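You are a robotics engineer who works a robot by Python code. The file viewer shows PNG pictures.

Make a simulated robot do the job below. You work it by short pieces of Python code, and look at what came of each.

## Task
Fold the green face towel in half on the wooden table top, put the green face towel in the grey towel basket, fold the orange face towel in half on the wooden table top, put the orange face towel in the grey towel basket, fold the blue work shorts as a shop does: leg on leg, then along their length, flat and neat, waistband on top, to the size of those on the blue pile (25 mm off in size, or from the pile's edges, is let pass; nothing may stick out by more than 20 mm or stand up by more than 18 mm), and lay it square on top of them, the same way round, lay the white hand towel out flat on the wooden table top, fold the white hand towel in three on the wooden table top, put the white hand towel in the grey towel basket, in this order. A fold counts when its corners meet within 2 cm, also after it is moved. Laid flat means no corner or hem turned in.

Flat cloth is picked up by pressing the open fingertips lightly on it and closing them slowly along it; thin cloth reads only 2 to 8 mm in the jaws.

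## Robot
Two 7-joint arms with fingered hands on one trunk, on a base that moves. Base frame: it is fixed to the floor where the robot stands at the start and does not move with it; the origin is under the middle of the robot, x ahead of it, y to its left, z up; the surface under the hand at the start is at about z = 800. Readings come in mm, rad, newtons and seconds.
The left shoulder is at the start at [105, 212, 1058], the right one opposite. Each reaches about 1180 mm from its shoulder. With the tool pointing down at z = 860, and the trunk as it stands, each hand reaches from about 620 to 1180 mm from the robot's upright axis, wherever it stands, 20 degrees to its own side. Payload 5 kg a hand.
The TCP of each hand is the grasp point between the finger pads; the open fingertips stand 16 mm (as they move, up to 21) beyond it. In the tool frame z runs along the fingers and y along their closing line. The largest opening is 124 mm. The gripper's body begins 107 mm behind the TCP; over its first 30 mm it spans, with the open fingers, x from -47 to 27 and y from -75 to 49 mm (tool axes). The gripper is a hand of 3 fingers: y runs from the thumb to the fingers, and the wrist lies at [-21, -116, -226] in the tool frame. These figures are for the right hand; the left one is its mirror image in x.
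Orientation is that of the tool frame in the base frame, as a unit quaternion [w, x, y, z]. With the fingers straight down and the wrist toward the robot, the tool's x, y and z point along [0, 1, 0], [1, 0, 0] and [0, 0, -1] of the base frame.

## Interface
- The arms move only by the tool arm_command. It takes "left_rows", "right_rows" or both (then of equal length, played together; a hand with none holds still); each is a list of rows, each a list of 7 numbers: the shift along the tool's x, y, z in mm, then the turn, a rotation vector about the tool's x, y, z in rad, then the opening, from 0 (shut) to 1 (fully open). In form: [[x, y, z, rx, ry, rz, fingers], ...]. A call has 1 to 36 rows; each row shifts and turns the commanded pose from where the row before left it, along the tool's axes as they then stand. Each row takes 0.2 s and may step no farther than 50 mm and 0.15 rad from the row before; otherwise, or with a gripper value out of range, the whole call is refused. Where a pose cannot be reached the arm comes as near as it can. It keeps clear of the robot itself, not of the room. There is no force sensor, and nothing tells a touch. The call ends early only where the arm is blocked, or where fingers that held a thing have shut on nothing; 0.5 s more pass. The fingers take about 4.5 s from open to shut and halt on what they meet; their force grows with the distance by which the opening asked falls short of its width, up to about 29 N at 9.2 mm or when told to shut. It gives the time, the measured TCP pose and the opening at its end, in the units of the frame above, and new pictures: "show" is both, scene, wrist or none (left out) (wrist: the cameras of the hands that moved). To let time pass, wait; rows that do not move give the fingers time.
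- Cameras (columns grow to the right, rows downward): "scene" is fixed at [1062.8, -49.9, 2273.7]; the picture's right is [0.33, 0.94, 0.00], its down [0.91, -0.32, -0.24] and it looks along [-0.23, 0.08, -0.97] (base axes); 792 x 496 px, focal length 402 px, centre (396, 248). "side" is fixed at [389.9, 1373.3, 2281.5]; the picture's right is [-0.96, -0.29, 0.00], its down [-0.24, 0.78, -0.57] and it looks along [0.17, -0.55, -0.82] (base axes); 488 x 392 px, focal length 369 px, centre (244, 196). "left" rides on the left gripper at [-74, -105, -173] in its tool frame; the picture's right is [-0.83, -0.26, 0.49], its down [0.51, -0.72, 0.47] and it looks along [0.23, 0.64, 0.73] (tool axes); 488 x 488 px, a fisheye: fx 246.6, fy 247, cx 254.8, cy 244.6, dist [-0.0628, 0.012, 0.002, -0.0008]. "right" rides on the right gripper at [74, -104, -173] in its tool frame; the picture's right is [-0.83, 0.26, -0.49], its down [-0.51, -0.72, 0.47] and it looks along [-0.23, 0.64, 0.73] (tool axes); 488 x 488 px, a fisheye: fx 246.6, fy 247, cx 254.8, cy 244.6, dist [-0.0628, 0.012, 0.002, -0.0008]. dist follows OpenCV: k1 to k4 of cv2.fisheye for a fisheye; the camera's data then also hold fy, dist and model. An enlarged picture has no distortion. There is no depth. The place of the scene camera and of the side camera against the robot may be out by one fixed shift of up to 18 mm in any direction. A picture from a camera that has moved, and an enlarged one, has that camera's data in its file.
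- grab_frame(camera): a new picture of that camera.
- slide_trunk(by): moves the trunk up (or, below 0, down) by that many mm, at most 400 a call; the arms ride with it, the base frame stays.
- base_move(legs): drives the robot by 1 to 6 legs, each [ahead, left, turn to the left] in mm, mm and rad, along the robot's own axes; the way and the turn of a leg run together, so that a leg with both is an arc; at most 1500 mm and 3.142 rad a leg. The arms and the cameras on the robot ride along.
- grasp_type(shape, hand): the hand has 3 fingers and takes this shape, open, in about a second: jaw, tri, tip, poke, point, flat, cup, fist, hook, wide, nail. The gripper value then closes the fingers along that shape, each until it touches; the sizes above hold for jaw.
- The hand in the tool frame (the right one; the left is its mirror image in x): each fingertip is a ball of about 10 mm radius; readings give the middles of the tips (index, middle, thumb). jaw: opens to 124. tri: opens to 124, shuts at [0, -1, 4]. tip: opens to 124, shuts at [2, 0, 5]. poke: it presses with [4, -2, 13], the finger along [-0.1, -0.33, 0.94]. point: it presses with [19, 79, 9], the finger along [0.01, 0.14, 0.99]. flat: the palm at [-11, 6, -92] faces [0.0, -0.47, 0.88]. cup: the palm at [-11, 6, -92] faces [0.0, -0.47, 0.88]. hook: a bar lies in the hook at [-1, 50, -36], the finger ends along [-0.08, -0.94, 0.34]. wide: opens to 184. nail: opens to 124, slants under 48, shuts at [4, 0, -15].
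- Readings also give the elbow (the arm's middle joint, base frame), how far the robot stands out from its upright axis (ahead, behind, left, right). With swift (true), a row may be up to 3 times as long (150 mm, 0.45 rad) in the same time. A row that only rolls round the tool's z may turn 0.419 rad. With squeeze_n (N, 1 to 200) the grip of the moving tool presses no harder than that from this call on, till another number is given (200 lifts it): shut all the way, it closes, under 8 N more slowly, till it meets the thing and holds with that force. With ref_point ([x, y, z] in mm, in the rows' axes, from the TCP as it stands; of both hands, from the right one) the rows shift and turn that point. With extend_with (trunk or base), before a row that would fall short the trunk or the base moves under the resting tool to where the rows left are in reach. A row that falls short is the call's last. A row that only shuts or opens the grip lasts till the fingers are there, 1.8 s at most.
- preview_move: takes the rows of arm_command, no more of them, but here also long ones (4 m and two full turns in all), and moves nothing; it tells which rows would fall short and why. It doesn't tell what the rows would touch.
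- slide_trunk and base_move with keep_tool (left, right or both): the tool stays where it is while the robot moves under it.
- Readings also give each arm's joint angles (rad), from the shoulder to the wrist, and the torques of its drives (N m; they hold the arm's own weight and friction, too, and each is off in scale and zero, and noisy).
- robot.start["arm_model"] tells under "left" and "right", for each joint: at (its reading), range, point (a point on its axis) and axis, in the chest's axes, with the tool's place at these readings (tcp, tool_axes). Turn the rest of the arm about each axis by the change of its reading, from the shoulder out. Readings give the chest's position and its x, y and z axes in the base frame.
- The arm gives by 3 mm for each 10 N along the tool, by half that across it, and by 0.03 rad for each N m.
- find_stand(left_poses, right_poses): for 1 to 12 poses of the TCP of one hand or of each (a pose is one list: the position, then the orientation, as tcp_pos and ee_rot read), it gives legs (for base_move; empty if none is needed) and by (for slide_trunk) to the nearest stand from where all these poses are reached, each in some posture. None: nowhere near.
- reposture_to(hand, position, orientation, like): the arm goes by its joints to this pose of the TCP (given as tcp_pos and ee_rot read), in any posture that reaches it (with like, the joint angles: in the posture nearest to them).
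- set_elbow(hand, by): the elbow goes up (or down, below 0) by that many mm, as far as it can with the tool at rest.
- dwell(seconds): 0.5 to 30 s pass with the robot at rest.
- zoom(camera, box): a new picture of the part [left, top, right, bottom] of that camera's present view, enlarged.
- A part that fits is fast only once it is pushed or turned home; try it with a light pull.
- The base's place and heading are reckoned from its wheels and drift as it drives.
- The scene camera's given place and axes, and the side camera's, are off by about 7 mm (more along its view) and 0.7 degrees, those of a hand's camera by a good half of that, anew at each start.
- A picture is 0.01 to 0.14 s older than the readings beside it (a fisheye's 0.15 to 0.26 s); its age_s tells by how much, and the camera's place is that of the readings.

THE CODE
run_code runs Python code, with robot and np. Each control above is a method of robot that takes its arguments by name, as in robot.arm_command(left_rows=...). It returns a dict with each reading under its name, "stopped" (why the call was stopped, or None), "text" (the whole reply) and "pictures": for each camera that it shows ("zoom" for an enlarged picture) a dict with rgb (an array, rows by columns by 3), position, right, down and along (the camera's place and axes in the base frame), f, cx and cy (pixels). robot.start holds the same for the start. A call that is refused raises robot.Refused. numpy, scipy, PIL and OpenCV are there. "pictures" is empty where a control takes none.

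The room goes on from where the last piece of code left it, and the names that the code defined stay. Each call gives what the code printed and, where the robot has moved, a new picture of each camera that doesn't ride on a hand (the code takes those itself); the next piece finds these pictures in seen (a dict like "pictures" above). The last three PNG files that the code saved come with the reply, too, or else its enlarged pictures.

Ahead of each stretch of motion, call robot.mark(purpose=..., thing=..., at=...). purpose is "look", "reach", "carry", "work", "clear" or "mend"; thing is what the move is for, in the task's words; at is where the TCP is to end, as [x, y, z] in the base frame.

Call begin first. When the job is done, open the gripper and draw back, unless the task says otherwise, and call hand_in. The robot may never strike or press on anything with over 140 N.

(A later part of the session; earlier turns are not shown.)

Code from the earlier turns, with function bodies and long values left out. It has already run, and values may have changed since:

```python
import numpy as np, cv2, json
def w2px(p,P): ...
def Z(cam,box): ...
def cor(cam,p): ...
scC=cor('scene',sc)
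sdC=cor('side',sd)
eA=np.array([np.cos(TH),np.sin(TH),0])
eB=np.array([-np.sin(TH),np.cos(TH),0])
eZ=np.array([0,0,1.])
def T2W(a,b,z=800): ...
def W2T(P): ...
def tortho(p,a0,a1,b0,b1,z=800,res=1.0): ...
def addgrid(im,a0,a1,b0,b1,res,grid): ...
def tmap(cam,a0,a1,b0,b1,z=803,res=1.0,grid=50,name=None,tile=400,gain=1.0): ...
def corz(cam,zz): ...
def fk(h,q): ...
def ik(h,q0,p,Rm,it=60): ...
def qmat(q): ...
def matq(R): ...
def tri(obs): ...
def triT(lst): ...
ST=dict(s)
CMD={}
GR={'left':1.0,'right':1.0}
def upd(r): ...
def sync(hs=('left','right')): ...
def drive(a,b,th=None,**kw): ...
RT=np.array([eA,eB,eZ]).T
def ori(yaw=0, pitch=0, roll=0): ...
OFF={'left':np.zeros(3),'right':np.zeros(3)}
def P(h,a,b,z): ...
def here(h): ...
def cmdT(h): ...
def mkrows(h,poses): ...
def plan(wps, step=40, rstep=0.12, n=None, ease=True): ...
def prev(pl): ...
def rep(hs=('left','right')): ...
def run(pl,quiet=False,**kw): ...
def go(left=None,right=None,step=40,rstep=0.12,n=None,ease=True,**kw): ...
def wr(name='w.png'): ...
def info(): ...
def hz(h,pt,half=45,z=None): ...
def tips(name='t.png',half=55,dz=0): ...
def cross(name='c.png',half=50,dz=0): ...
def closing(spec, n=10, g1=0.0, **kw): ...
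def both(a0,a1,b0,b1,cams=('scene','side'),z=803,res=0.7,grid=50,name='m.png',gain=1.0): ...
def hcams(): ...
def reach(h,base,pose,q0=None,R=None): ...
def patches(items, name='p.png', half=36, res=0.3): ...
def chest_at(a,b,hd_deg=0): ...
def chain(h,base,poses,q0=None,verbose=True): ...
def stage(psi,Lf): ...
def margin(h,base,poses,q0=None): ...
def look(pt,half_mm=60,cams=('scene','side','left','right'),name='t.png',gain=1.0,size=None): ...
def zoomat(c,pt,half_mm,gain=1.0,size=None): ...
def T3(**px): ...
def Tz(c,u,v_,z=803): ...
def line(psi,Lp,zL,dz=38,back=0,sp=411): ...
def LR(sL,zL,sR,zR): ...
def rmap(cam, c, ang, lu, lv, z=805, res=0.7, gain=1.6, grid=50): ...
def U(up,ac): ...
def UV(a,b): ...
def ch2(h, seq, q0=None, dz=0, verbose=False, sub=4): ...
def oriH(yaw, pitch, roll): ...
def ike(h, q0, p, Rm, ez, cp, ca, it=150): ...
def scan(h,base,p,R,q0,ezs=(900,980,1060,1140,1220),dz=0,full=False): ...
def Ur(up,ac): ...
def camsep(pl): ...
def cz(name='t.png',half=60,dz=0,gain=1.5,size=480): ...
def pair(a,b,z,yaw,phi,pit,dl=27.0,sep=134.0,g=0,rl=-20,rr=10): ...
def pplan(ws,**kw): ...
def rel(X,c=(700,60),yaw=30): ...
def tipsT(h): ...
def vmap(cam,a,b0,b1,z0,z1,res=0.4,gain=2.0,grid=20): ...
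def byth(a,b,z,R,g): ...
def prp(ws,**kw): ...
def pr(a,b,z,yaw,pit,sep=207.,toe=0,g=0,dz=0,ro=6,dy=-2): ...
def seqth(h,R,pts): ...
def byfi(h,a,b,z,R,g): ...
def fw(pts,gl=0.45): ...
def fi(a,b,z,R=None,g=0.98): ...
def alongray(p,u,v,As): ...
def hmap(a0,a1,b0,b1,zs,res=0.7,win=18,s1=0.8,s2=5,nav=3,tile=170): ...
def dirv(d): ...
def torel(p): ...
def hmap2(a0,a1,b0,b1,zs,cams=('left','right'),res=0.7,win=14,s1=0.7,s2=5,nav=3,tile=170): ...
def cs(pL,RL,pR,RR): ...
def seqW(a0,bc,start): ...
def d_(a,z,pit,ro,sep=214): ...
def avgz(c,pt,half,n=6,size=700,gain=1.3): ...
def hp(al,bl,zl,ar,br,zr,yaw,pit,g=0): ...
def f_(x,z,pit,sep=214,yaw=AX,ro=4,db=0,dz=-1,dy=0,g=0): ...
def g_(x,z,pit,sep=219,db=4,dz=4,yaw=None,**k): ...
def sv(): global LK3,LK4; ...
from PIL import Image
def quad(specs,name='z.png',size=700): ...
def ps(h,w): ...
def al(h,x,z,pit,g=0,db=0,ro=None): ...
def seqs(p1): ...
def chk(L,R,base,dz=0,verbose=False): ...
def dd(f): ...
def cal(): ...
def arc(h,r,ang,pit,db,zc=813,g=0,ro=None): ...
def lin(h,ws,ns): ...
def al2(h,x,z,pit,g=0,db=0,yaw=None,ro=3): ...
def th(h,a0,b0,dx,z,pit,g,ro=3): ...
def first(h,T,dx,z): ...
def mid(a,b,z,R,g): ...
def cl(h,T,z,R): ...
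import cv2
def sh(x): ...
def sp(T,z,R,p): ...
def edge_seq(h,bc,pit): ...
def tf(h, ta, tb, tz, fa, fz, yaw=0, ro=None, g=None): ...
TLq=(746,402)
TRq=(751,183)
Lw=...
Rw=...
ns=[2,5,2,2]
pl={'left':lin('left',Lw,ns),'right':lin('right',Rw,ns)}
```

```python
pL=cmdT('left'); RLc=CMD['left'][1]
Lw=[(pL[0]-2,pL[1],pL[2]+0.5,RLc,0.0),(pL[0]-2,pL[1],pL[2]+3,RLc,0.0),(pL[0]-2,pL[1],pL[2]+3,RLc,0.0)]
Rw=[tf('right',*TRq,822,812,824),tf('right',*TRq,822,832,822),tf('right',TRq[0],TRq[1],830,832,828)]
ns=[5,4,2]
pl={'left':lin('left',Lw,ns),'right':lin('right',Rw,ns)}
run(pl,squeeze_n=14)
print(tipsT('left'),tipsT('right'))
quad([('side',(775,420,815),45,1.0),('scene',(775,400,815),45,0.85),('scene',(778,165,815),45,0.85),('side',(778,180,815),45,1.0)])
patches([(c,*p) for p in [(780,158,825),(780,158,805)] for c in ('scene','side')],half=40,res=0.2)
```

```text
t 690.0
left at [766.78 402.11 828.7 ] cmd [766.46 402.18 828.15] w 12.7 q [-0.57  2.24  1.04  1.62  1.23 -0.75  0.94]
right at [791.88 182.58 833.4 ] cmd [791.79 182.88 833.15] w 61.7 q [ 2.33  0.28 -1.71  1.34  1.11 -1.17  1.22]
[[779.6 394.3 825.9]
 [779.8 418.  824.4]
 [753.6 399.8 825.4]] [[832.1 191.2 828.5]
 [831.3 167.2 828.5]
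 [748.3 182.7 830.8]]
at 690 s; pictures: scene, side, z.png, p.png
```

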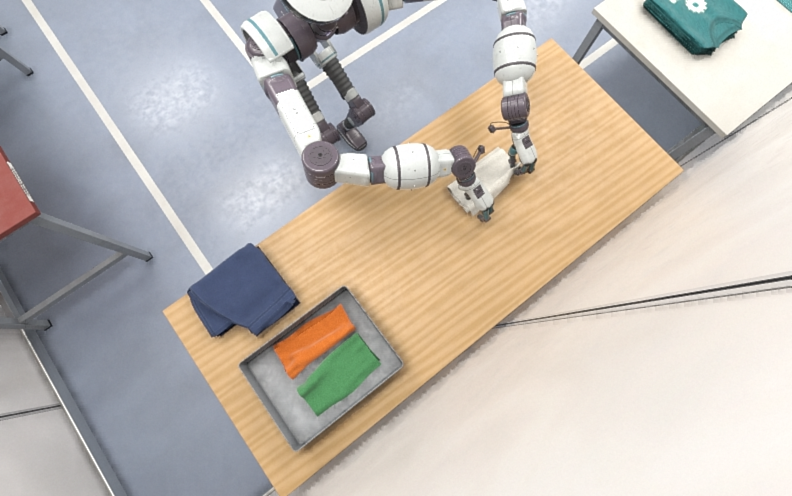

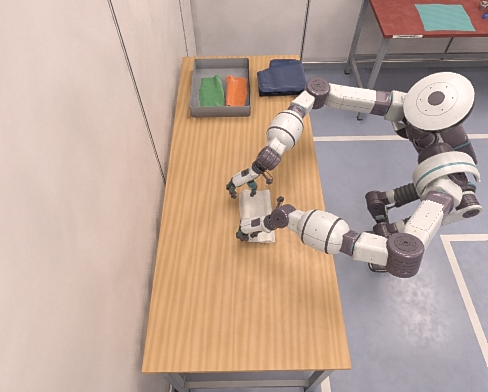

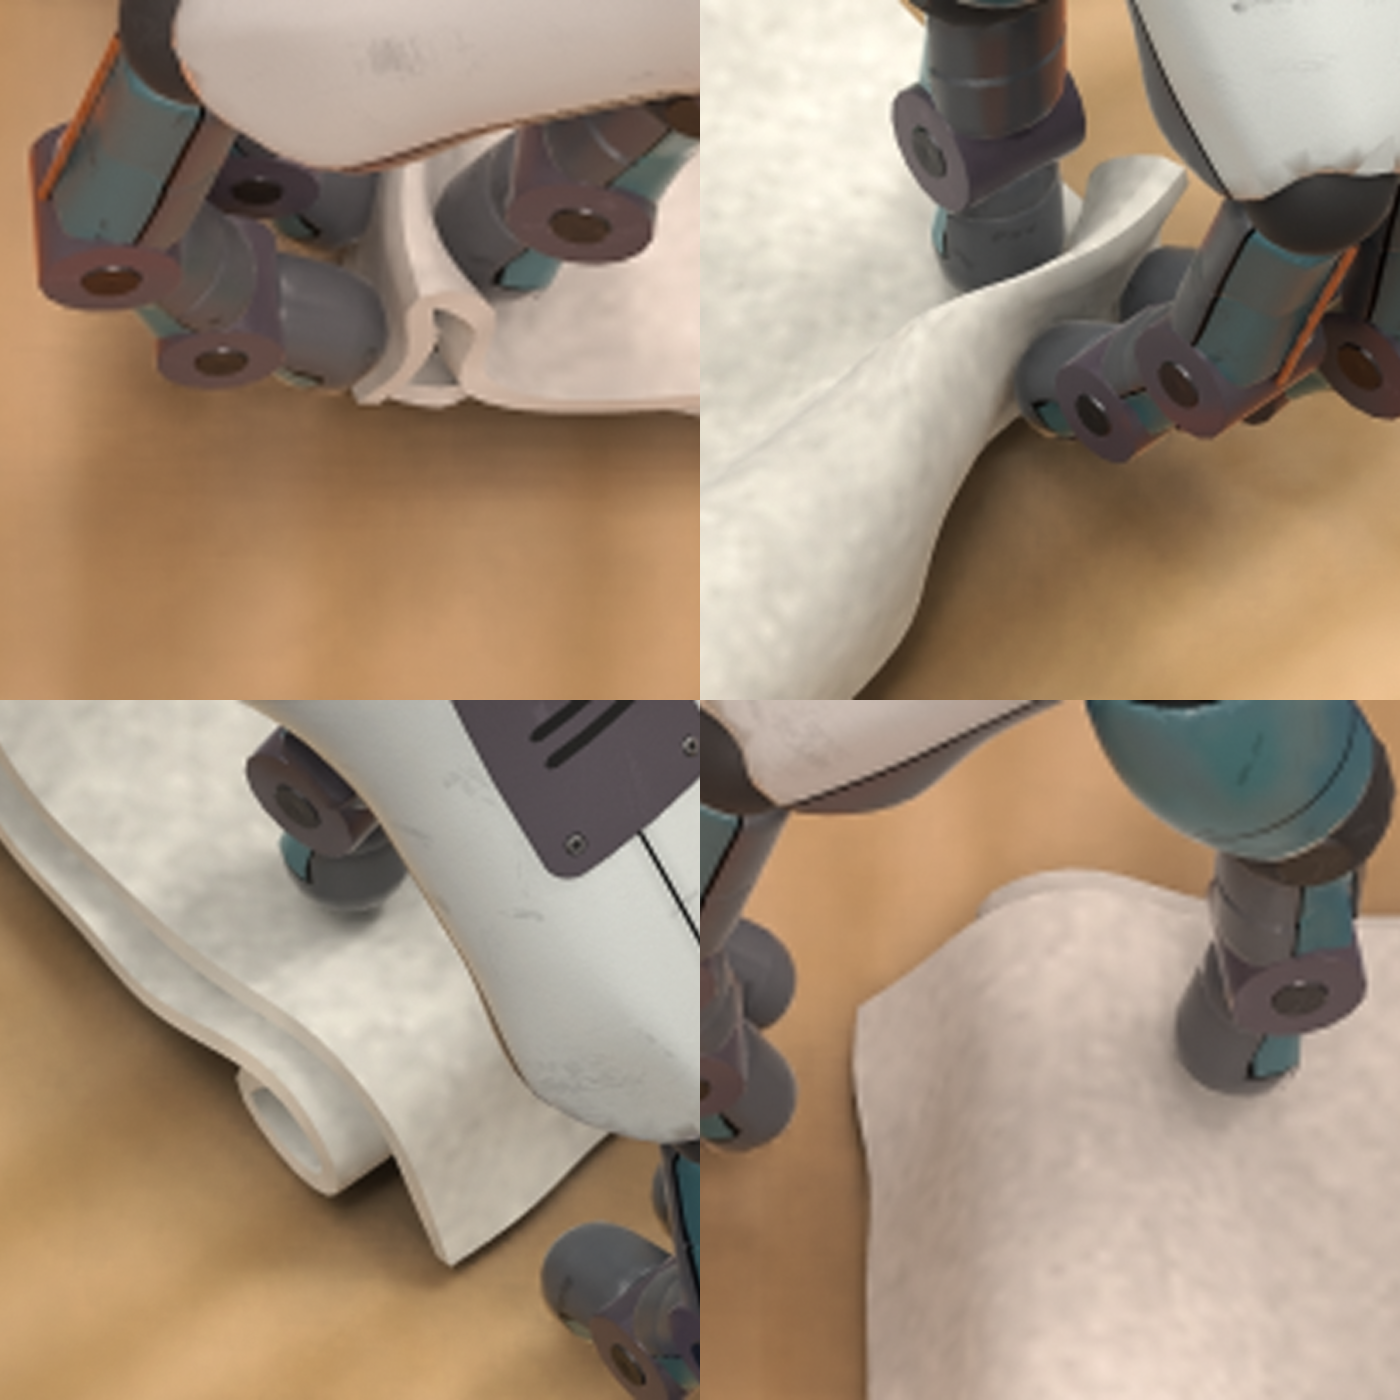

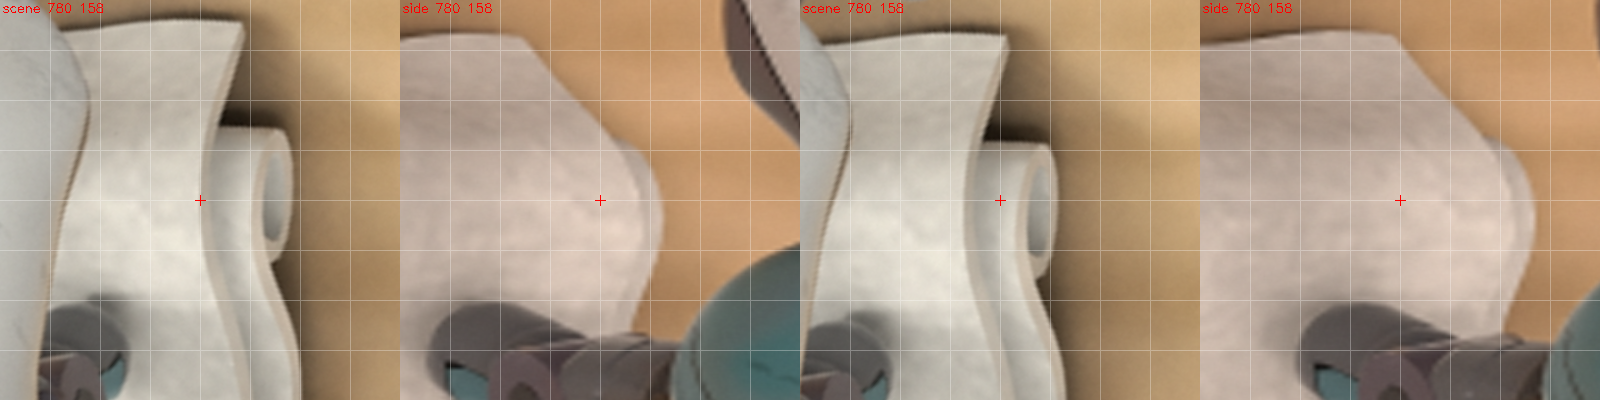

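```python
pL=cmdT('left')
pl={'left':lin('left',[(pL[0]-6,pL[1],pL[2]+36,RLc,0.0)],[5])}
run(pl,squeeze_n=12)
print(tipsT('left'))
a=np.asarray(avgz('side',(750,428,835),60,n=10,size=1000,gain=1.1)); b=np.asarray(avgz('scene',(775,300,825),130,n=6,size=1000,gain=0.9))
Image.fromarray(np.hstack([sh(a),b]).astype(np.uint8)).save('t.png')
```

```text
t 691.6
left at [760.07 402.74 864.4 ] cmd [760.46 402.18 864.15] w 9.2 q [-0.52  2.23  1.05  1.64  1.27 -0.79  0.92]
[[772.7 393.9 861. ]
 [773.6 417.2 860.6]
 [746.3 400.8 860.2]]
at 692 s; pictures: scene, side, t.png
```

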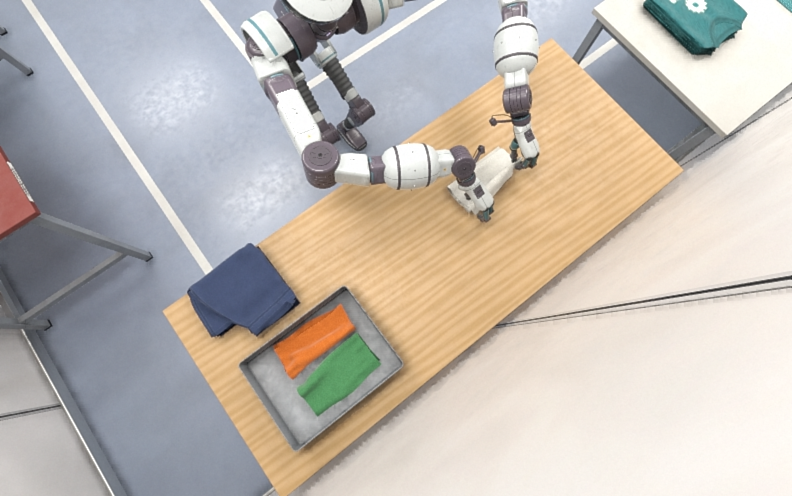

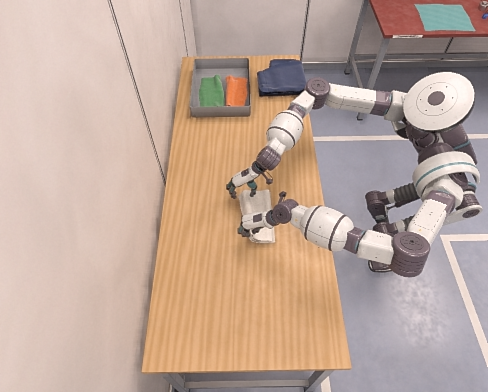

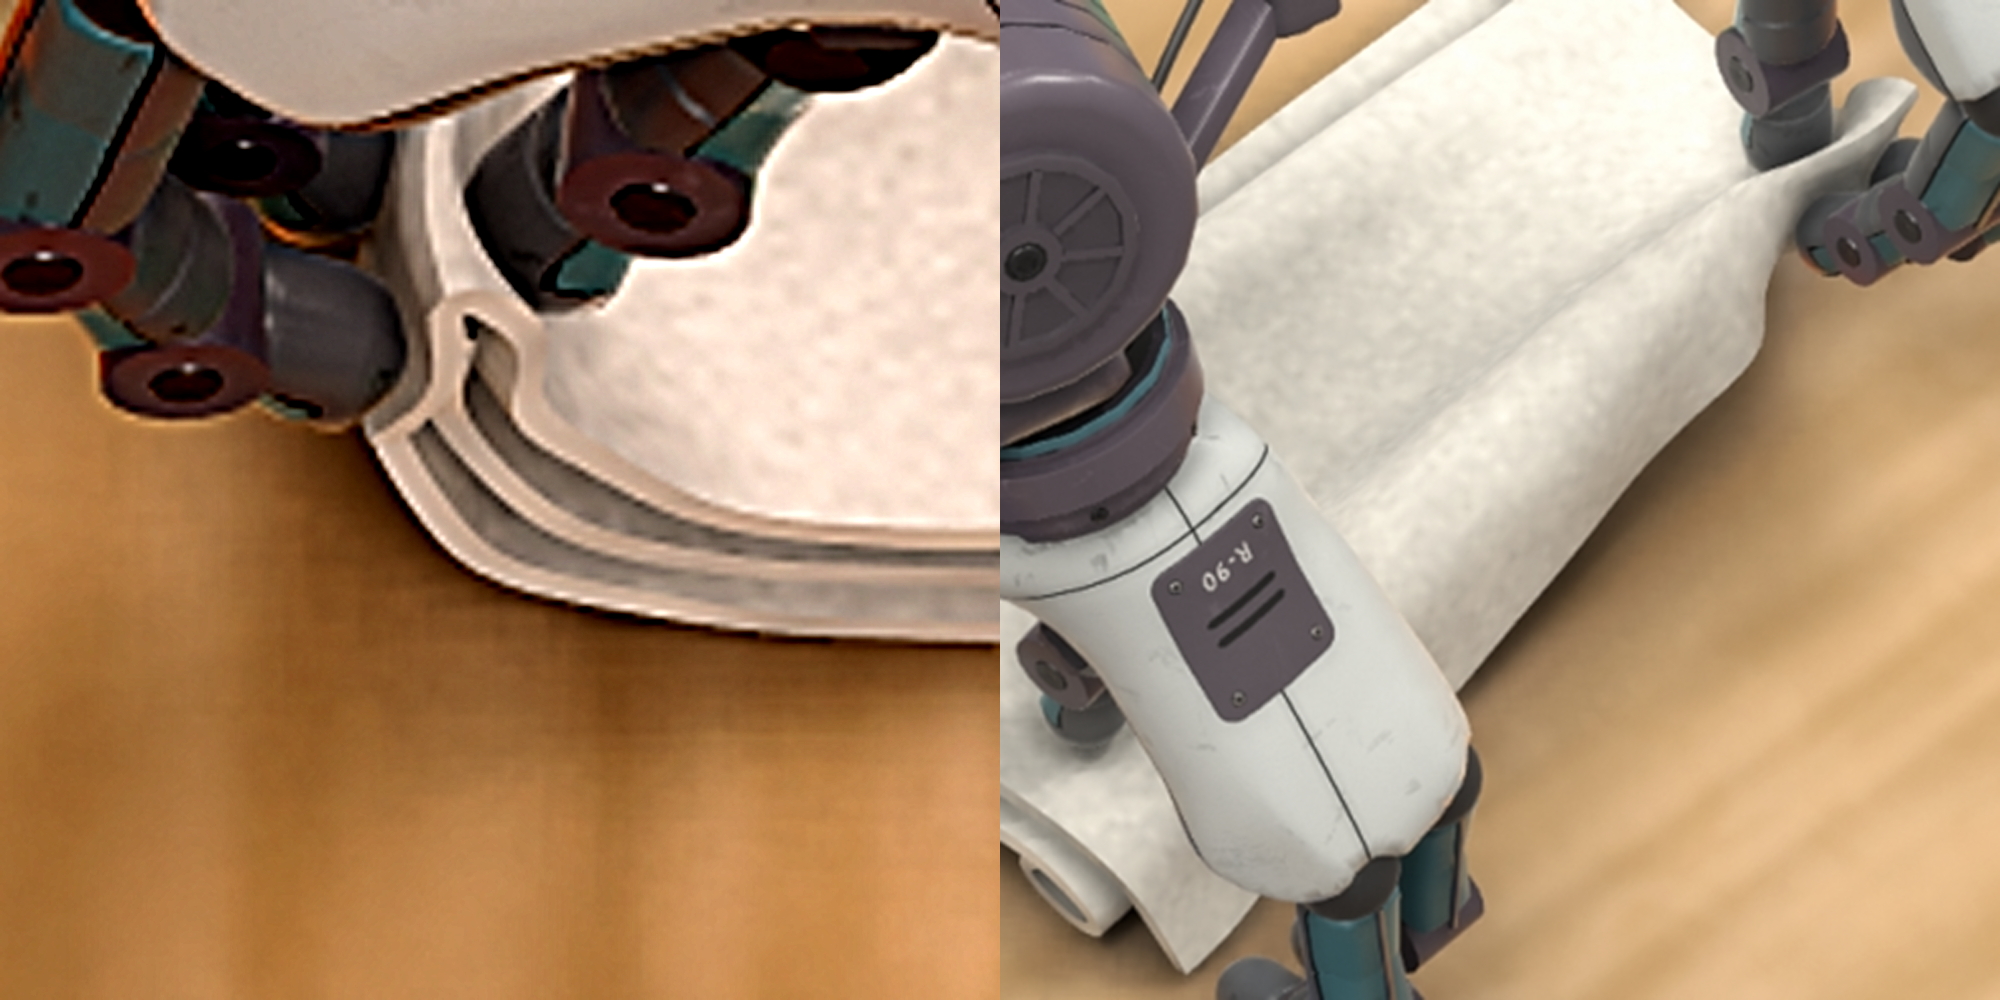

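```python
info()
quad([('left',(740,400,830),110,1.0),('right',(760,180,820),110,1.0),('scene',(730,290,820),220,0.8),('side',(730,290,820),220,0.8)])
```

```text
left dz 0.2 at [760.07 402.74 864.4 ] w 9.2 tips [[-8.6, 12.4, 4.8], [14.7, 13.2, 4.1], [-1.8, -14.0, 3.3]] tau [38.33, 7.74, 18.57, -7.13, -0.59, 1.66]
right dz -0.0 at [792.35 182.75 833.1 ] w 60.9 tips [[8.5, 40.2, 5.1], [-15.5, 39.5, 4.2], [0.0, -42.2, 2.9]] tau [48.28, -0.67, 17.22, -2.32, -1.07, 0.63]
at 692 s; pictures: z.png
```

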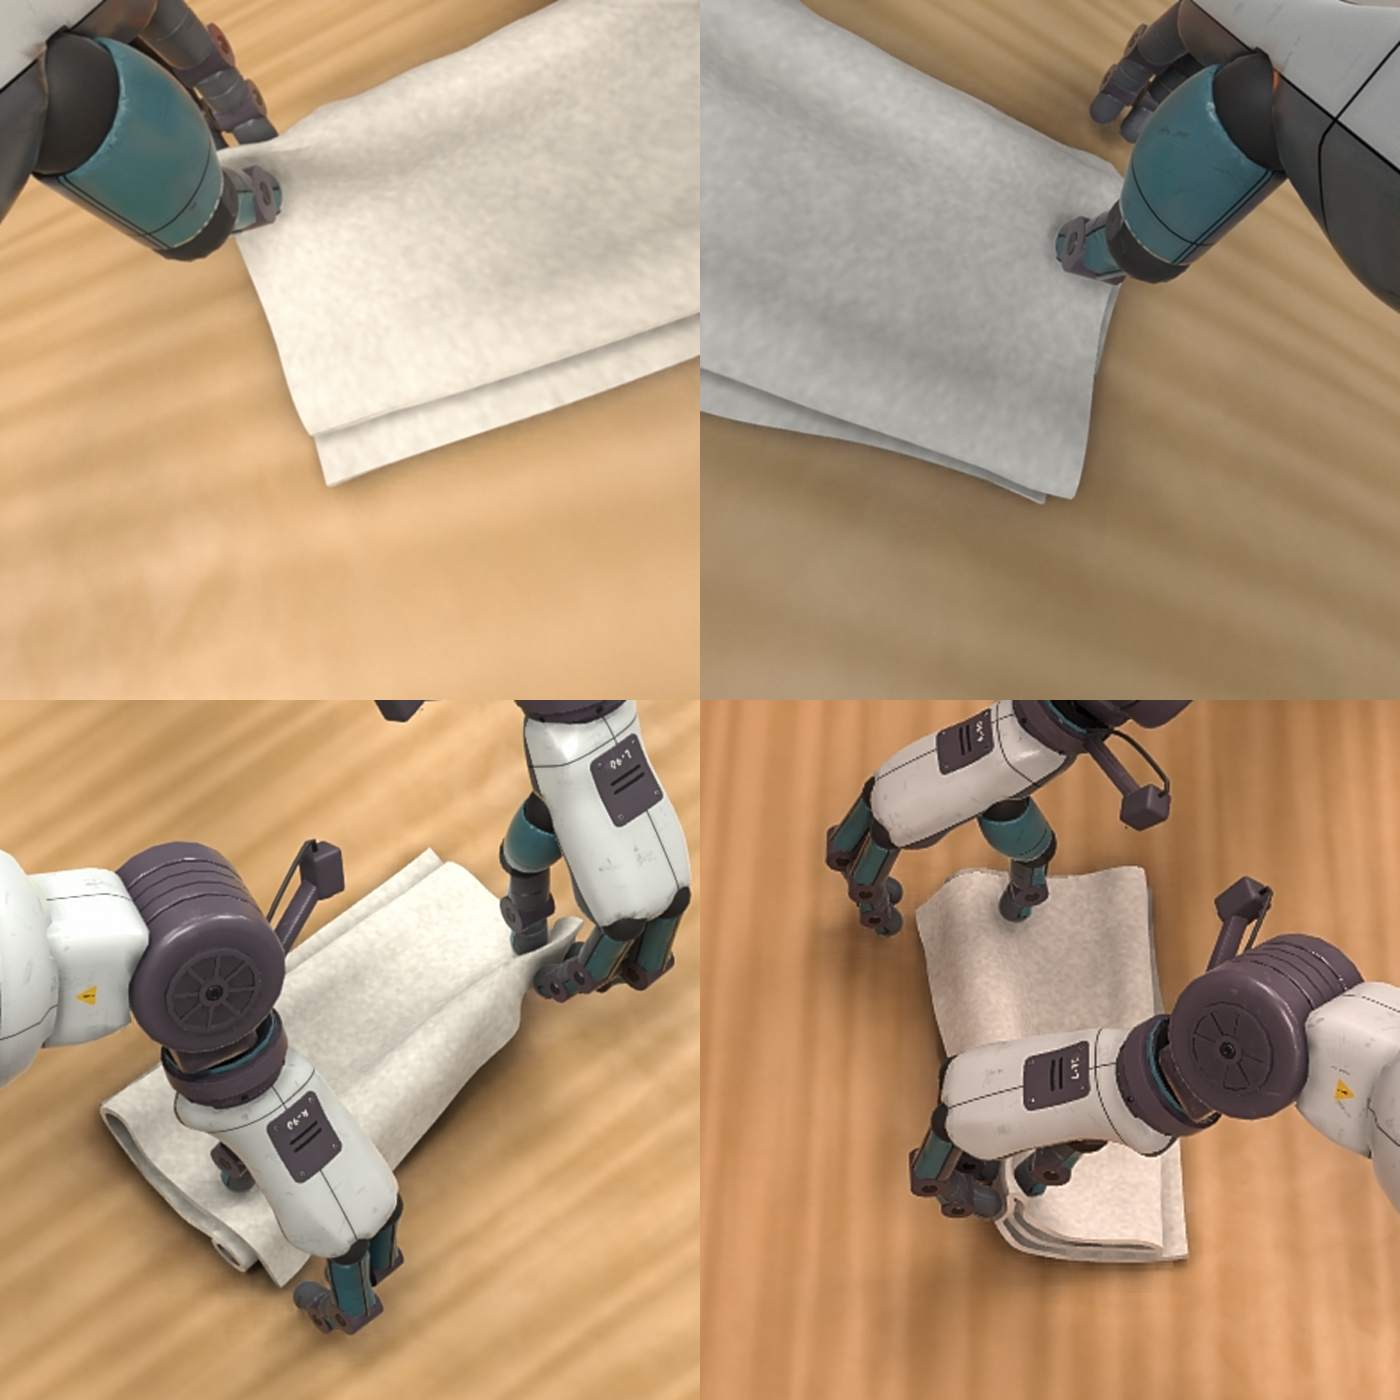

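```python
quad([('side',(750,425,840),70,0.9),('scene',(770,420,850),70,0.75),('scene',(770,160,815),70,0.75),('side',(770,165,815),70,0.9)])
print(tipsT('left'),tipsT('right'))
```

```text
[[772.7 393.9 861. ]
 [773.6 417.2 860.6]
 [746.3 400.8 860.2]] [[832.6 191.3 828.2]
 [831.8 167.3 828.2]
 [750.1 182.9 830.3]]
at 692 s; pictures: z.png
```

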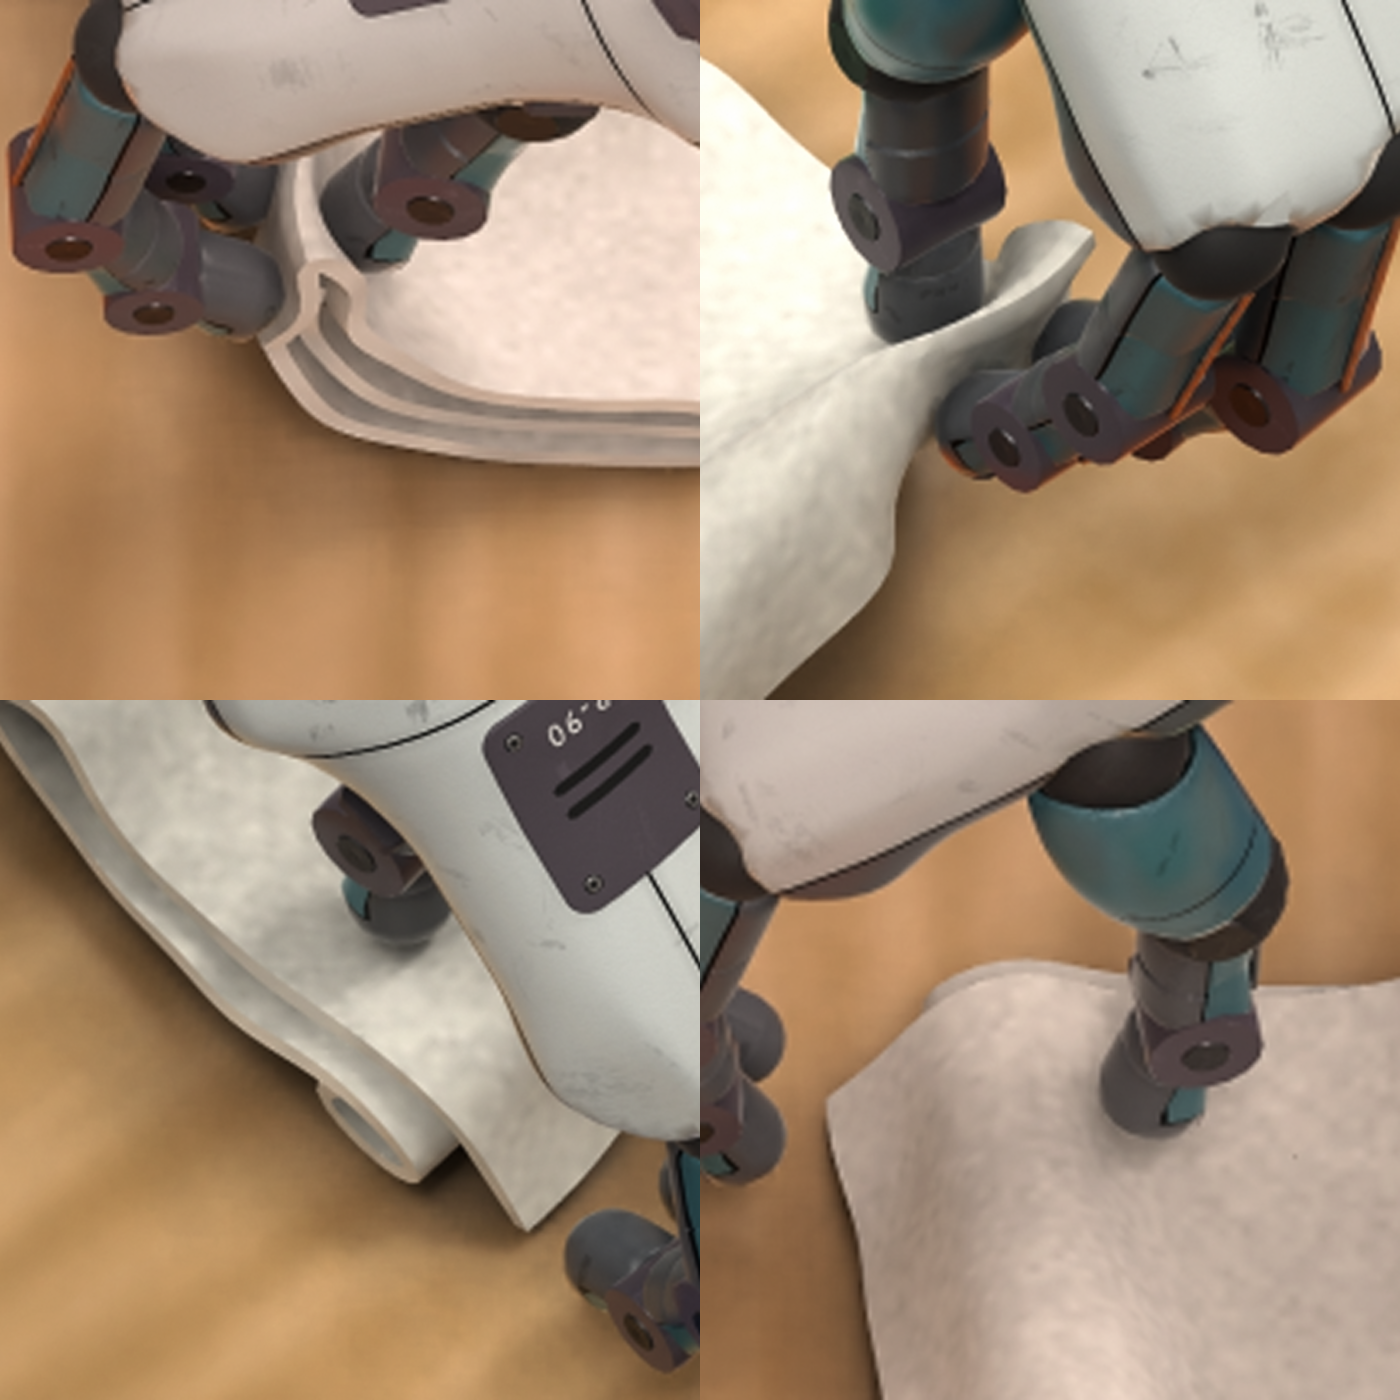

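```python
both(640,830,125,215,z=815,res=0.27,grid=10,gain=0.75,name='m.png')
```

```text
at 692 s; pictures: m.png
```

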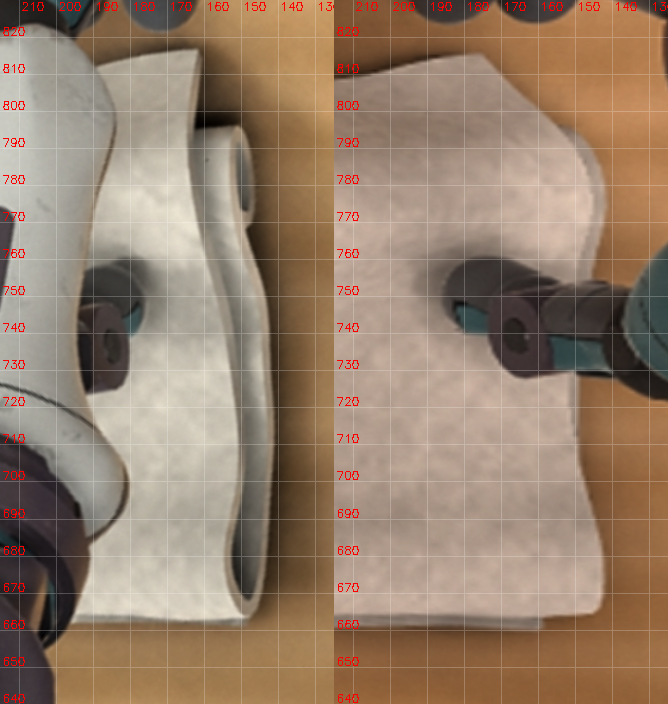

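```python
def vmap(cam,b,a0,a1,z0,z1,res=0.25,grid=10,gain=0.8,n=6):
    p=cor(cam,robot.grab_frame(camera=cam)['pictures'][cam]) if cam in('left','right') else {'scene':scC,'side':sdC}[cam]
    H,W=p['rgb'].shape[:2]
    As=np.arange(a0,a1,res); Zs=np.arange(z1,z0,-res)
    Zg,A=np.meshgrid(Zs,As,indexing='ij'); Pp=A[...,None]*eA+b*eB+Zg[...,None]*eZ
    uv=w2px(p,Pp[::8,::8]).reshape(-1,2)
    box=[max(0,uv[:,0].min()-6),max(0,uv[:,1].min()-6),min(W,uv[:,0].max()+6),min(H,uv[:,1].max()+6)]
    acc=0
    for _ in range(n):
        zz=cor(cam,Z(cam,box)) if cam in('scene','side') else corz(cam,Z(cam,box))
        uv=w2px(zz,Pp).astype(np.float32)
        acc=acc+cv2.remap(np.ascontiguousarray(zz['rgb']),uv[...,0],uv[...,1],cv2.INTER_CUBIC).astype(np.float32)
    im=(255*(acc/n/255.)**(1/gain)).astype(np.uint8); ov=im.copy()
    for x in np.arange(np.ceil(a0/grid)*grid,a1,grid): c=int(round((x-a0)/res)); cv2.line(ov,(c,0),(c,im.shape[0]),(255,255,255),1)
    for y in np.arange(np.ceil(z0/grid)*grid,z1,grid): r=int(round((z1-y)/res)); cv2.line(ov,(0,r),(im.shape[1],r),(255,255,255),1)
    im=cv2.addWeighted(ov,0.18,im,0.82,0)
    for x in np.arange(np.ceil(a0/grid)*grid,a1,grid*(2 if grid/res<32 else 1)): cv2.putText(im,str(int(x)),(int(round((x-a0)/res))+2,10),cv2.FONT_HERSHEY_SIMPLEX,0.38,(255,0,0),1)
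    for y in np.arange(np.ceil(z0/grid)*grid,z1,grid*(2 if grid/res<16 else 1)): cv2.putText(im,str(int(y)),(2,int(round((z1-y)/res))-2),cv2.FONT_HERSHEY_SIMPLEX,0.38,(255,0,0),1)
    return im
Image.fromarray(vmap('side',430,630,810,780,910,res=0.18)).save('v.png')
both(630,810,380,470,z=830,res=0.27,grid=10,gain=0.75,name='m.png')
```

```text
at 692 s; pictures: v.png, m.png
```

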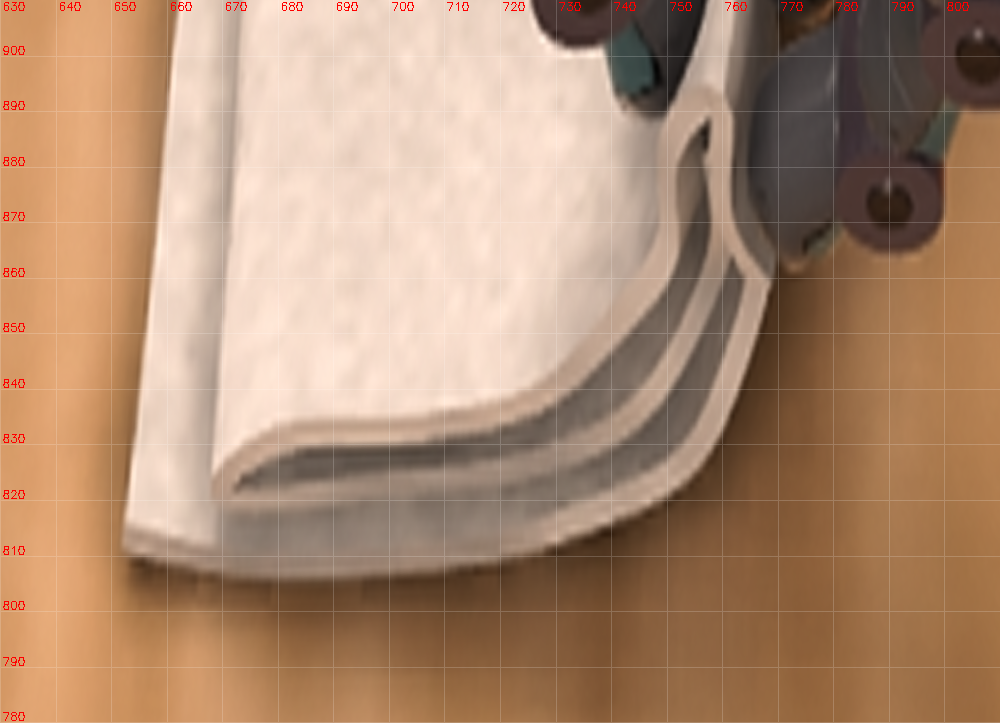

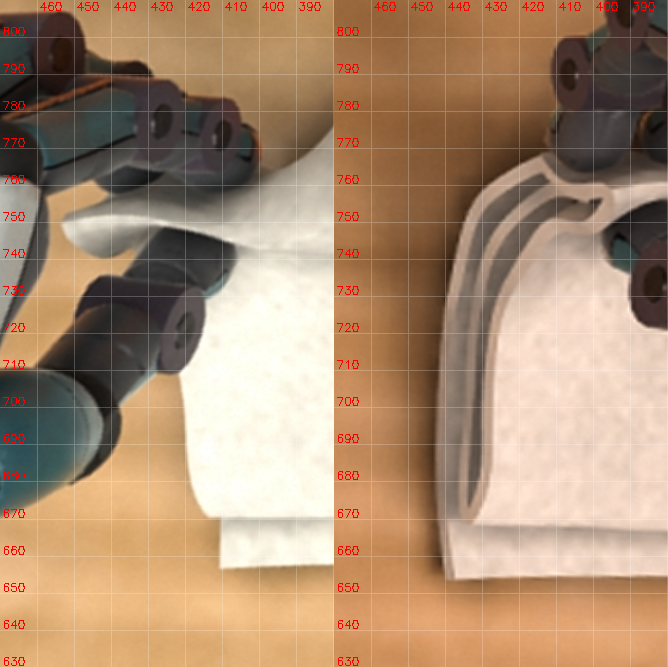

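```python
Image.fromarray(vmap('scene',150,650,830,770,880,res=0.18,gain=0.9,n=12)).save('v.png')
quad([('scene',(780,152,812),35,1.1),('right',(720,165,815),90,1.2)])
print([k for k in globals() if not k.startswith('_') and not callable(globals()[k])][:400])
import os; print(sorted(os.listdir('.')))
```

```text
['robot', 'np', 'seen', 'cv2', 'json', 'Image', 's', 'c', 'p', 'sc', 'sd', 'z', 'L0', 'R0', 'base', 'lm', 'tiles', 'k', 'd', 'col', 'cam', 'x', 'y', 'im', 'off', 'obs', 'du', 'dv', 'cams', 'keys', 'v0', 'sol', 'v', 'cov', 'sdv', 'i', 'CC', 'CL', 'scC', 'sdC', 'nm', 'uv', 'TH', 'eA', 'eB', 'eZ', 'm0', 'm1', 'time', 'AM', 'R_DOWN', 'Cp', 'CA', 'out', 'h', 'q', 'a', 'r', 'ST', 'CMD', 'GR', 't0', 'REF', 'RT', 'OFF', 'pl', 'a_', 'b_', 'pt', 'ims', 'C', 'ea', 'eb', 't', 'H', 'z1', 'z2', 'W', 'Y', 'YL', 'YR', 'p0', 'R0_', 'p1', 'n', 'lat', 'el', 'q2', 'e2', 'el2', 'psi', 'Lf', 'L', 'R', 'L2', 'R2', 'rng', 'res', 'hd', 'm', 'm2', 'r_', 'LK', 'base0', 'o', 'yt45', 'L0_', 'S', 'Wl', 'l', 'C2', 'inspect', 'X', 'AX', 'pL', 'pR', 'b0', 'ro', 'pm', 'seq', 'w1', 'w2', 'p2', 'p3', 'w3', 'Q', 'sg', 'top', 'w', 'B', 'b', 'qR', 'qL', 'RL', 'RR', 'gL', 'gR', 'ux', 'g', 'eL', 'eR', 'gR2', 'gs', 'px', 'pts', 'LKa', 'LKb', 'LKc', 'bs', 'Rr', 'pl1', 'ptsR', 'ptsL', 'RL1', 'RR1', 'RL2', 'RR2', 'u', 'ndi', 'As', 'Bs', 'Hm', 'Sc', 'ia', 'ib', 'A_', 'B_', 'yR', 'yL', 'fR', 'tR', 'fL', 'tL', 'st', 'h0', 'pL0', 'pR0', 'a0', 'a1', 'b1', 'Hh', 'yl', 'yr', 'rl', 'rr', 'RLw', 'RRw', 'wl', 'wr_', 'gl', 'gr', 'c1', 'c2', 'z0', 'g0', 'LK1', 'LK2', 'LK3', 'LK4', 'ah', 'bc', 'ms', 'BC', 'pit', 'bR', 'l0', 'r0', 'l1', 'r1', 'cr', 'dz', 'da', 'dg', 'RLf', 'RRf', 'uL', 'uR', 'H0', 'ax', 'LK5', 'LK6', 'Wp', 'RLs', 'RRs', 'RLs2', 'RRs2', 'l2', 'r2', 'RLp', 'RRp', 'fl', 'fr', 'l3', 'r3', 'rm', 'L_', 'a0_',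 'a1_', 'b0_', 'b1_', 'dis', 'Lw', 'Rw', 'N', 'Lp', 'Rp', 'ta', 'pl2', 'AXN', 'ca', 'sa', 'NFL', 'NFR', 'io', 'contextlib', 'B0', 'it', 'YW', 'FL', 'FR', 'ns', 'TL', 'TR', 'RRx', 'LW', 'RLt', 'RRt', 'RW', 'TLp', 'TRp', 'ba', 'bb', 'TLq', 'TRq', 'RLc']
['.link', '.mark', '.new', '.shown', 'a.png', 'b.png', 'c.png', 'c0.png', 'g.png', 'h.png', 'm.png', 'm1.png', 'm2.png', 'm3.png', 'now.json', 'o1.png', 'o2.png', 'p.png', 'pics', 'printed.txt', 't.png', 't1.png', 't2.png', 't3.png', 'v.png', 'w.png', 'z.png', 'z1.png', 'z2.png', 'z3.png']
at 692 s; pictures: v.png, z.png
```

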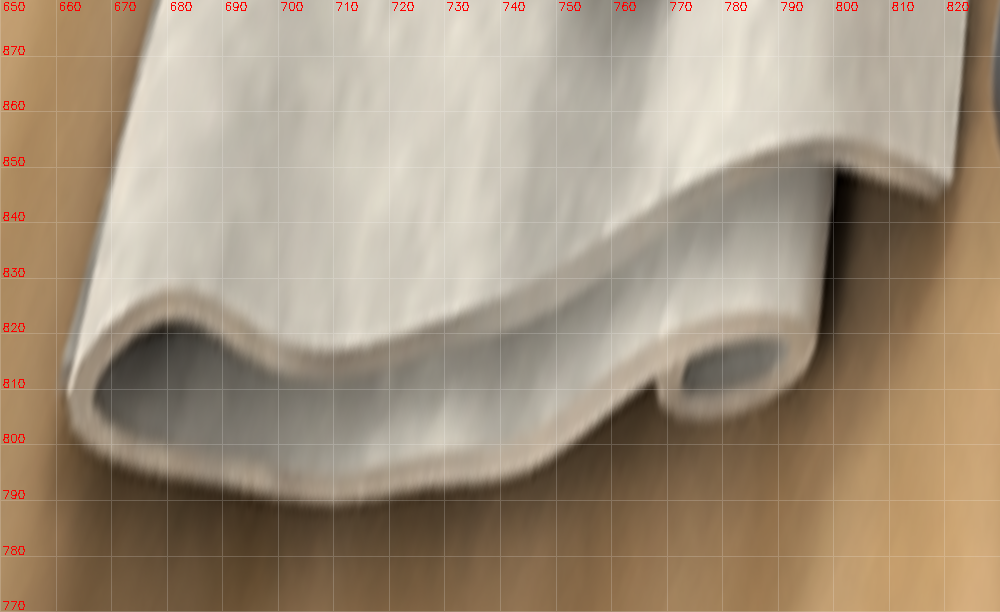

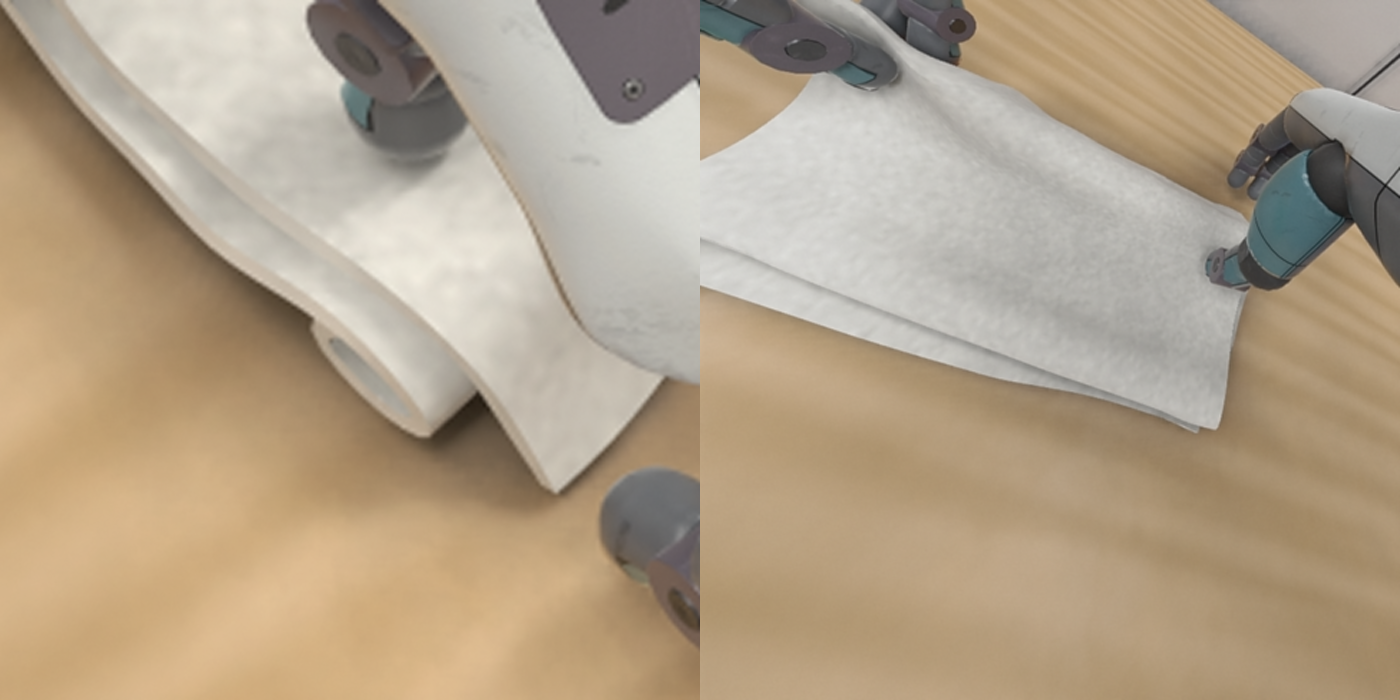

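```python
both(600,720,120,460,z=803,res=0.5,grid=20,gain=0.75,name='m.png')
print(OFF, ST['robot x, y, heading']); print(cmdT('left'),cmdT('right'),GR)
def oriof(h):
    R=RT.T@CMD[h][1]; y=R[:,1]; x=R[:,0]
    return np.round([np.degrees(np.arctan2(y[1],y[0])),np.degrees(np.arcsin(y[2])),np.degrees(np.arcsin(x[2]))],1)
print(oriof('left'),oriof('right'))
```

```text
{'left': array([14.5, 23. ,  0. ]), 'right': array([13. , 25.5, -5. ])} [-172.4, 17.4, 0.307]
[760.46 402.18 864.15] [791.79 182.88 833.15] {'left': 0.0, 'right': np.float64(0.4881023193211177)}
[ 0.   4.2 -3. ] [ 0.  -0.5  2. ]
at 692 s; pictures: m.png
```

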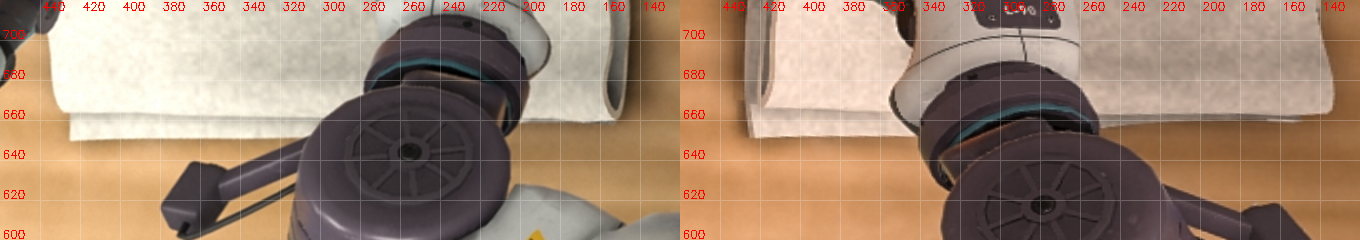

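```python
RL=ori(0,0,-3); RR=ori(0,0,2)
robot.mark(purpose='mend',thing='white hand towel',at=T2W(610,401,830).tolist())
pl={'left':lin('left',[(775,403,846,ori(0,2,-3),0),(790,404,833,RL,0),(790,404,835,RL,0.16),(790,404,858,RL,0.25)],[2,2,4,2]),
    'right':lin('right',[(790,183,846,RR,0.48),(770,181,858,RR,0.46),(700,178,860,RR,0.43),(680,178,860,RR,0.42)],[2,2,4,2])}
print(camsep(pl)); prev(pl)
run(pl,squeeze_n=12)
pl=plan({'left':[(740,402,866,RL,0.34),(650,401,858,RL,0.4),(612,401,832,RL,0.4)],'right':[(650,177,858,RR,0.4),(620,177,850,RR,0.4),(608,177,834,RR,0.4)]},step=38)
print(camsep(pl)); r=prev(pl)
both(600,860,110,470,z=806,res=0.5,grid=20,gain=0.75,name='m.png')
```

```text
[96, 93, 93, 99, 104, 112, 121, 133, 138, 144]
10 rows: every row is in reach
left fingertips at the last pose, as now bent (base frame): [[641.0, 590.0, 854.0], [635.0, 613.0, 854.0], [614.0, 590.0, 855.0]]
right fingertips at the last pose, as now bent (base frame): [[627.0, 365.0, 860.0], [634.0, 342.0, 859.0], [551.0, 332.0, 862.0]]
t 694.1
left at [790.24 404.11 858.6 ] cmd [790. 404. 858.] w 27.2 q [-0.56  2.31  1.06  1.48  1.44 -0.81  0.77]
right at [680.16 177.77 860.1 ] cmd [680. 178. 860.] w 51.2 q [ 2.39  0.39 -1.72  1.71  1.08 -1.3   1.43]
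[140, 129, 116, 103, 96, 94, 94]
7 rows: every row is in reach
left fingertips at the last pose, as now bent (base frame): [[483.0, 539.0, 827.0], [477.0, 562.0, 826.0], [433.0, 532.0, 828.0]]
right fingertips at the last pose, as now bent (base frame): [[554.0, 340.0, 834.0], [561.0, 318.0, 833.0], [488.0, 311.0, 834.0]]
at 694 s; pictures: scene, side, m.png
```

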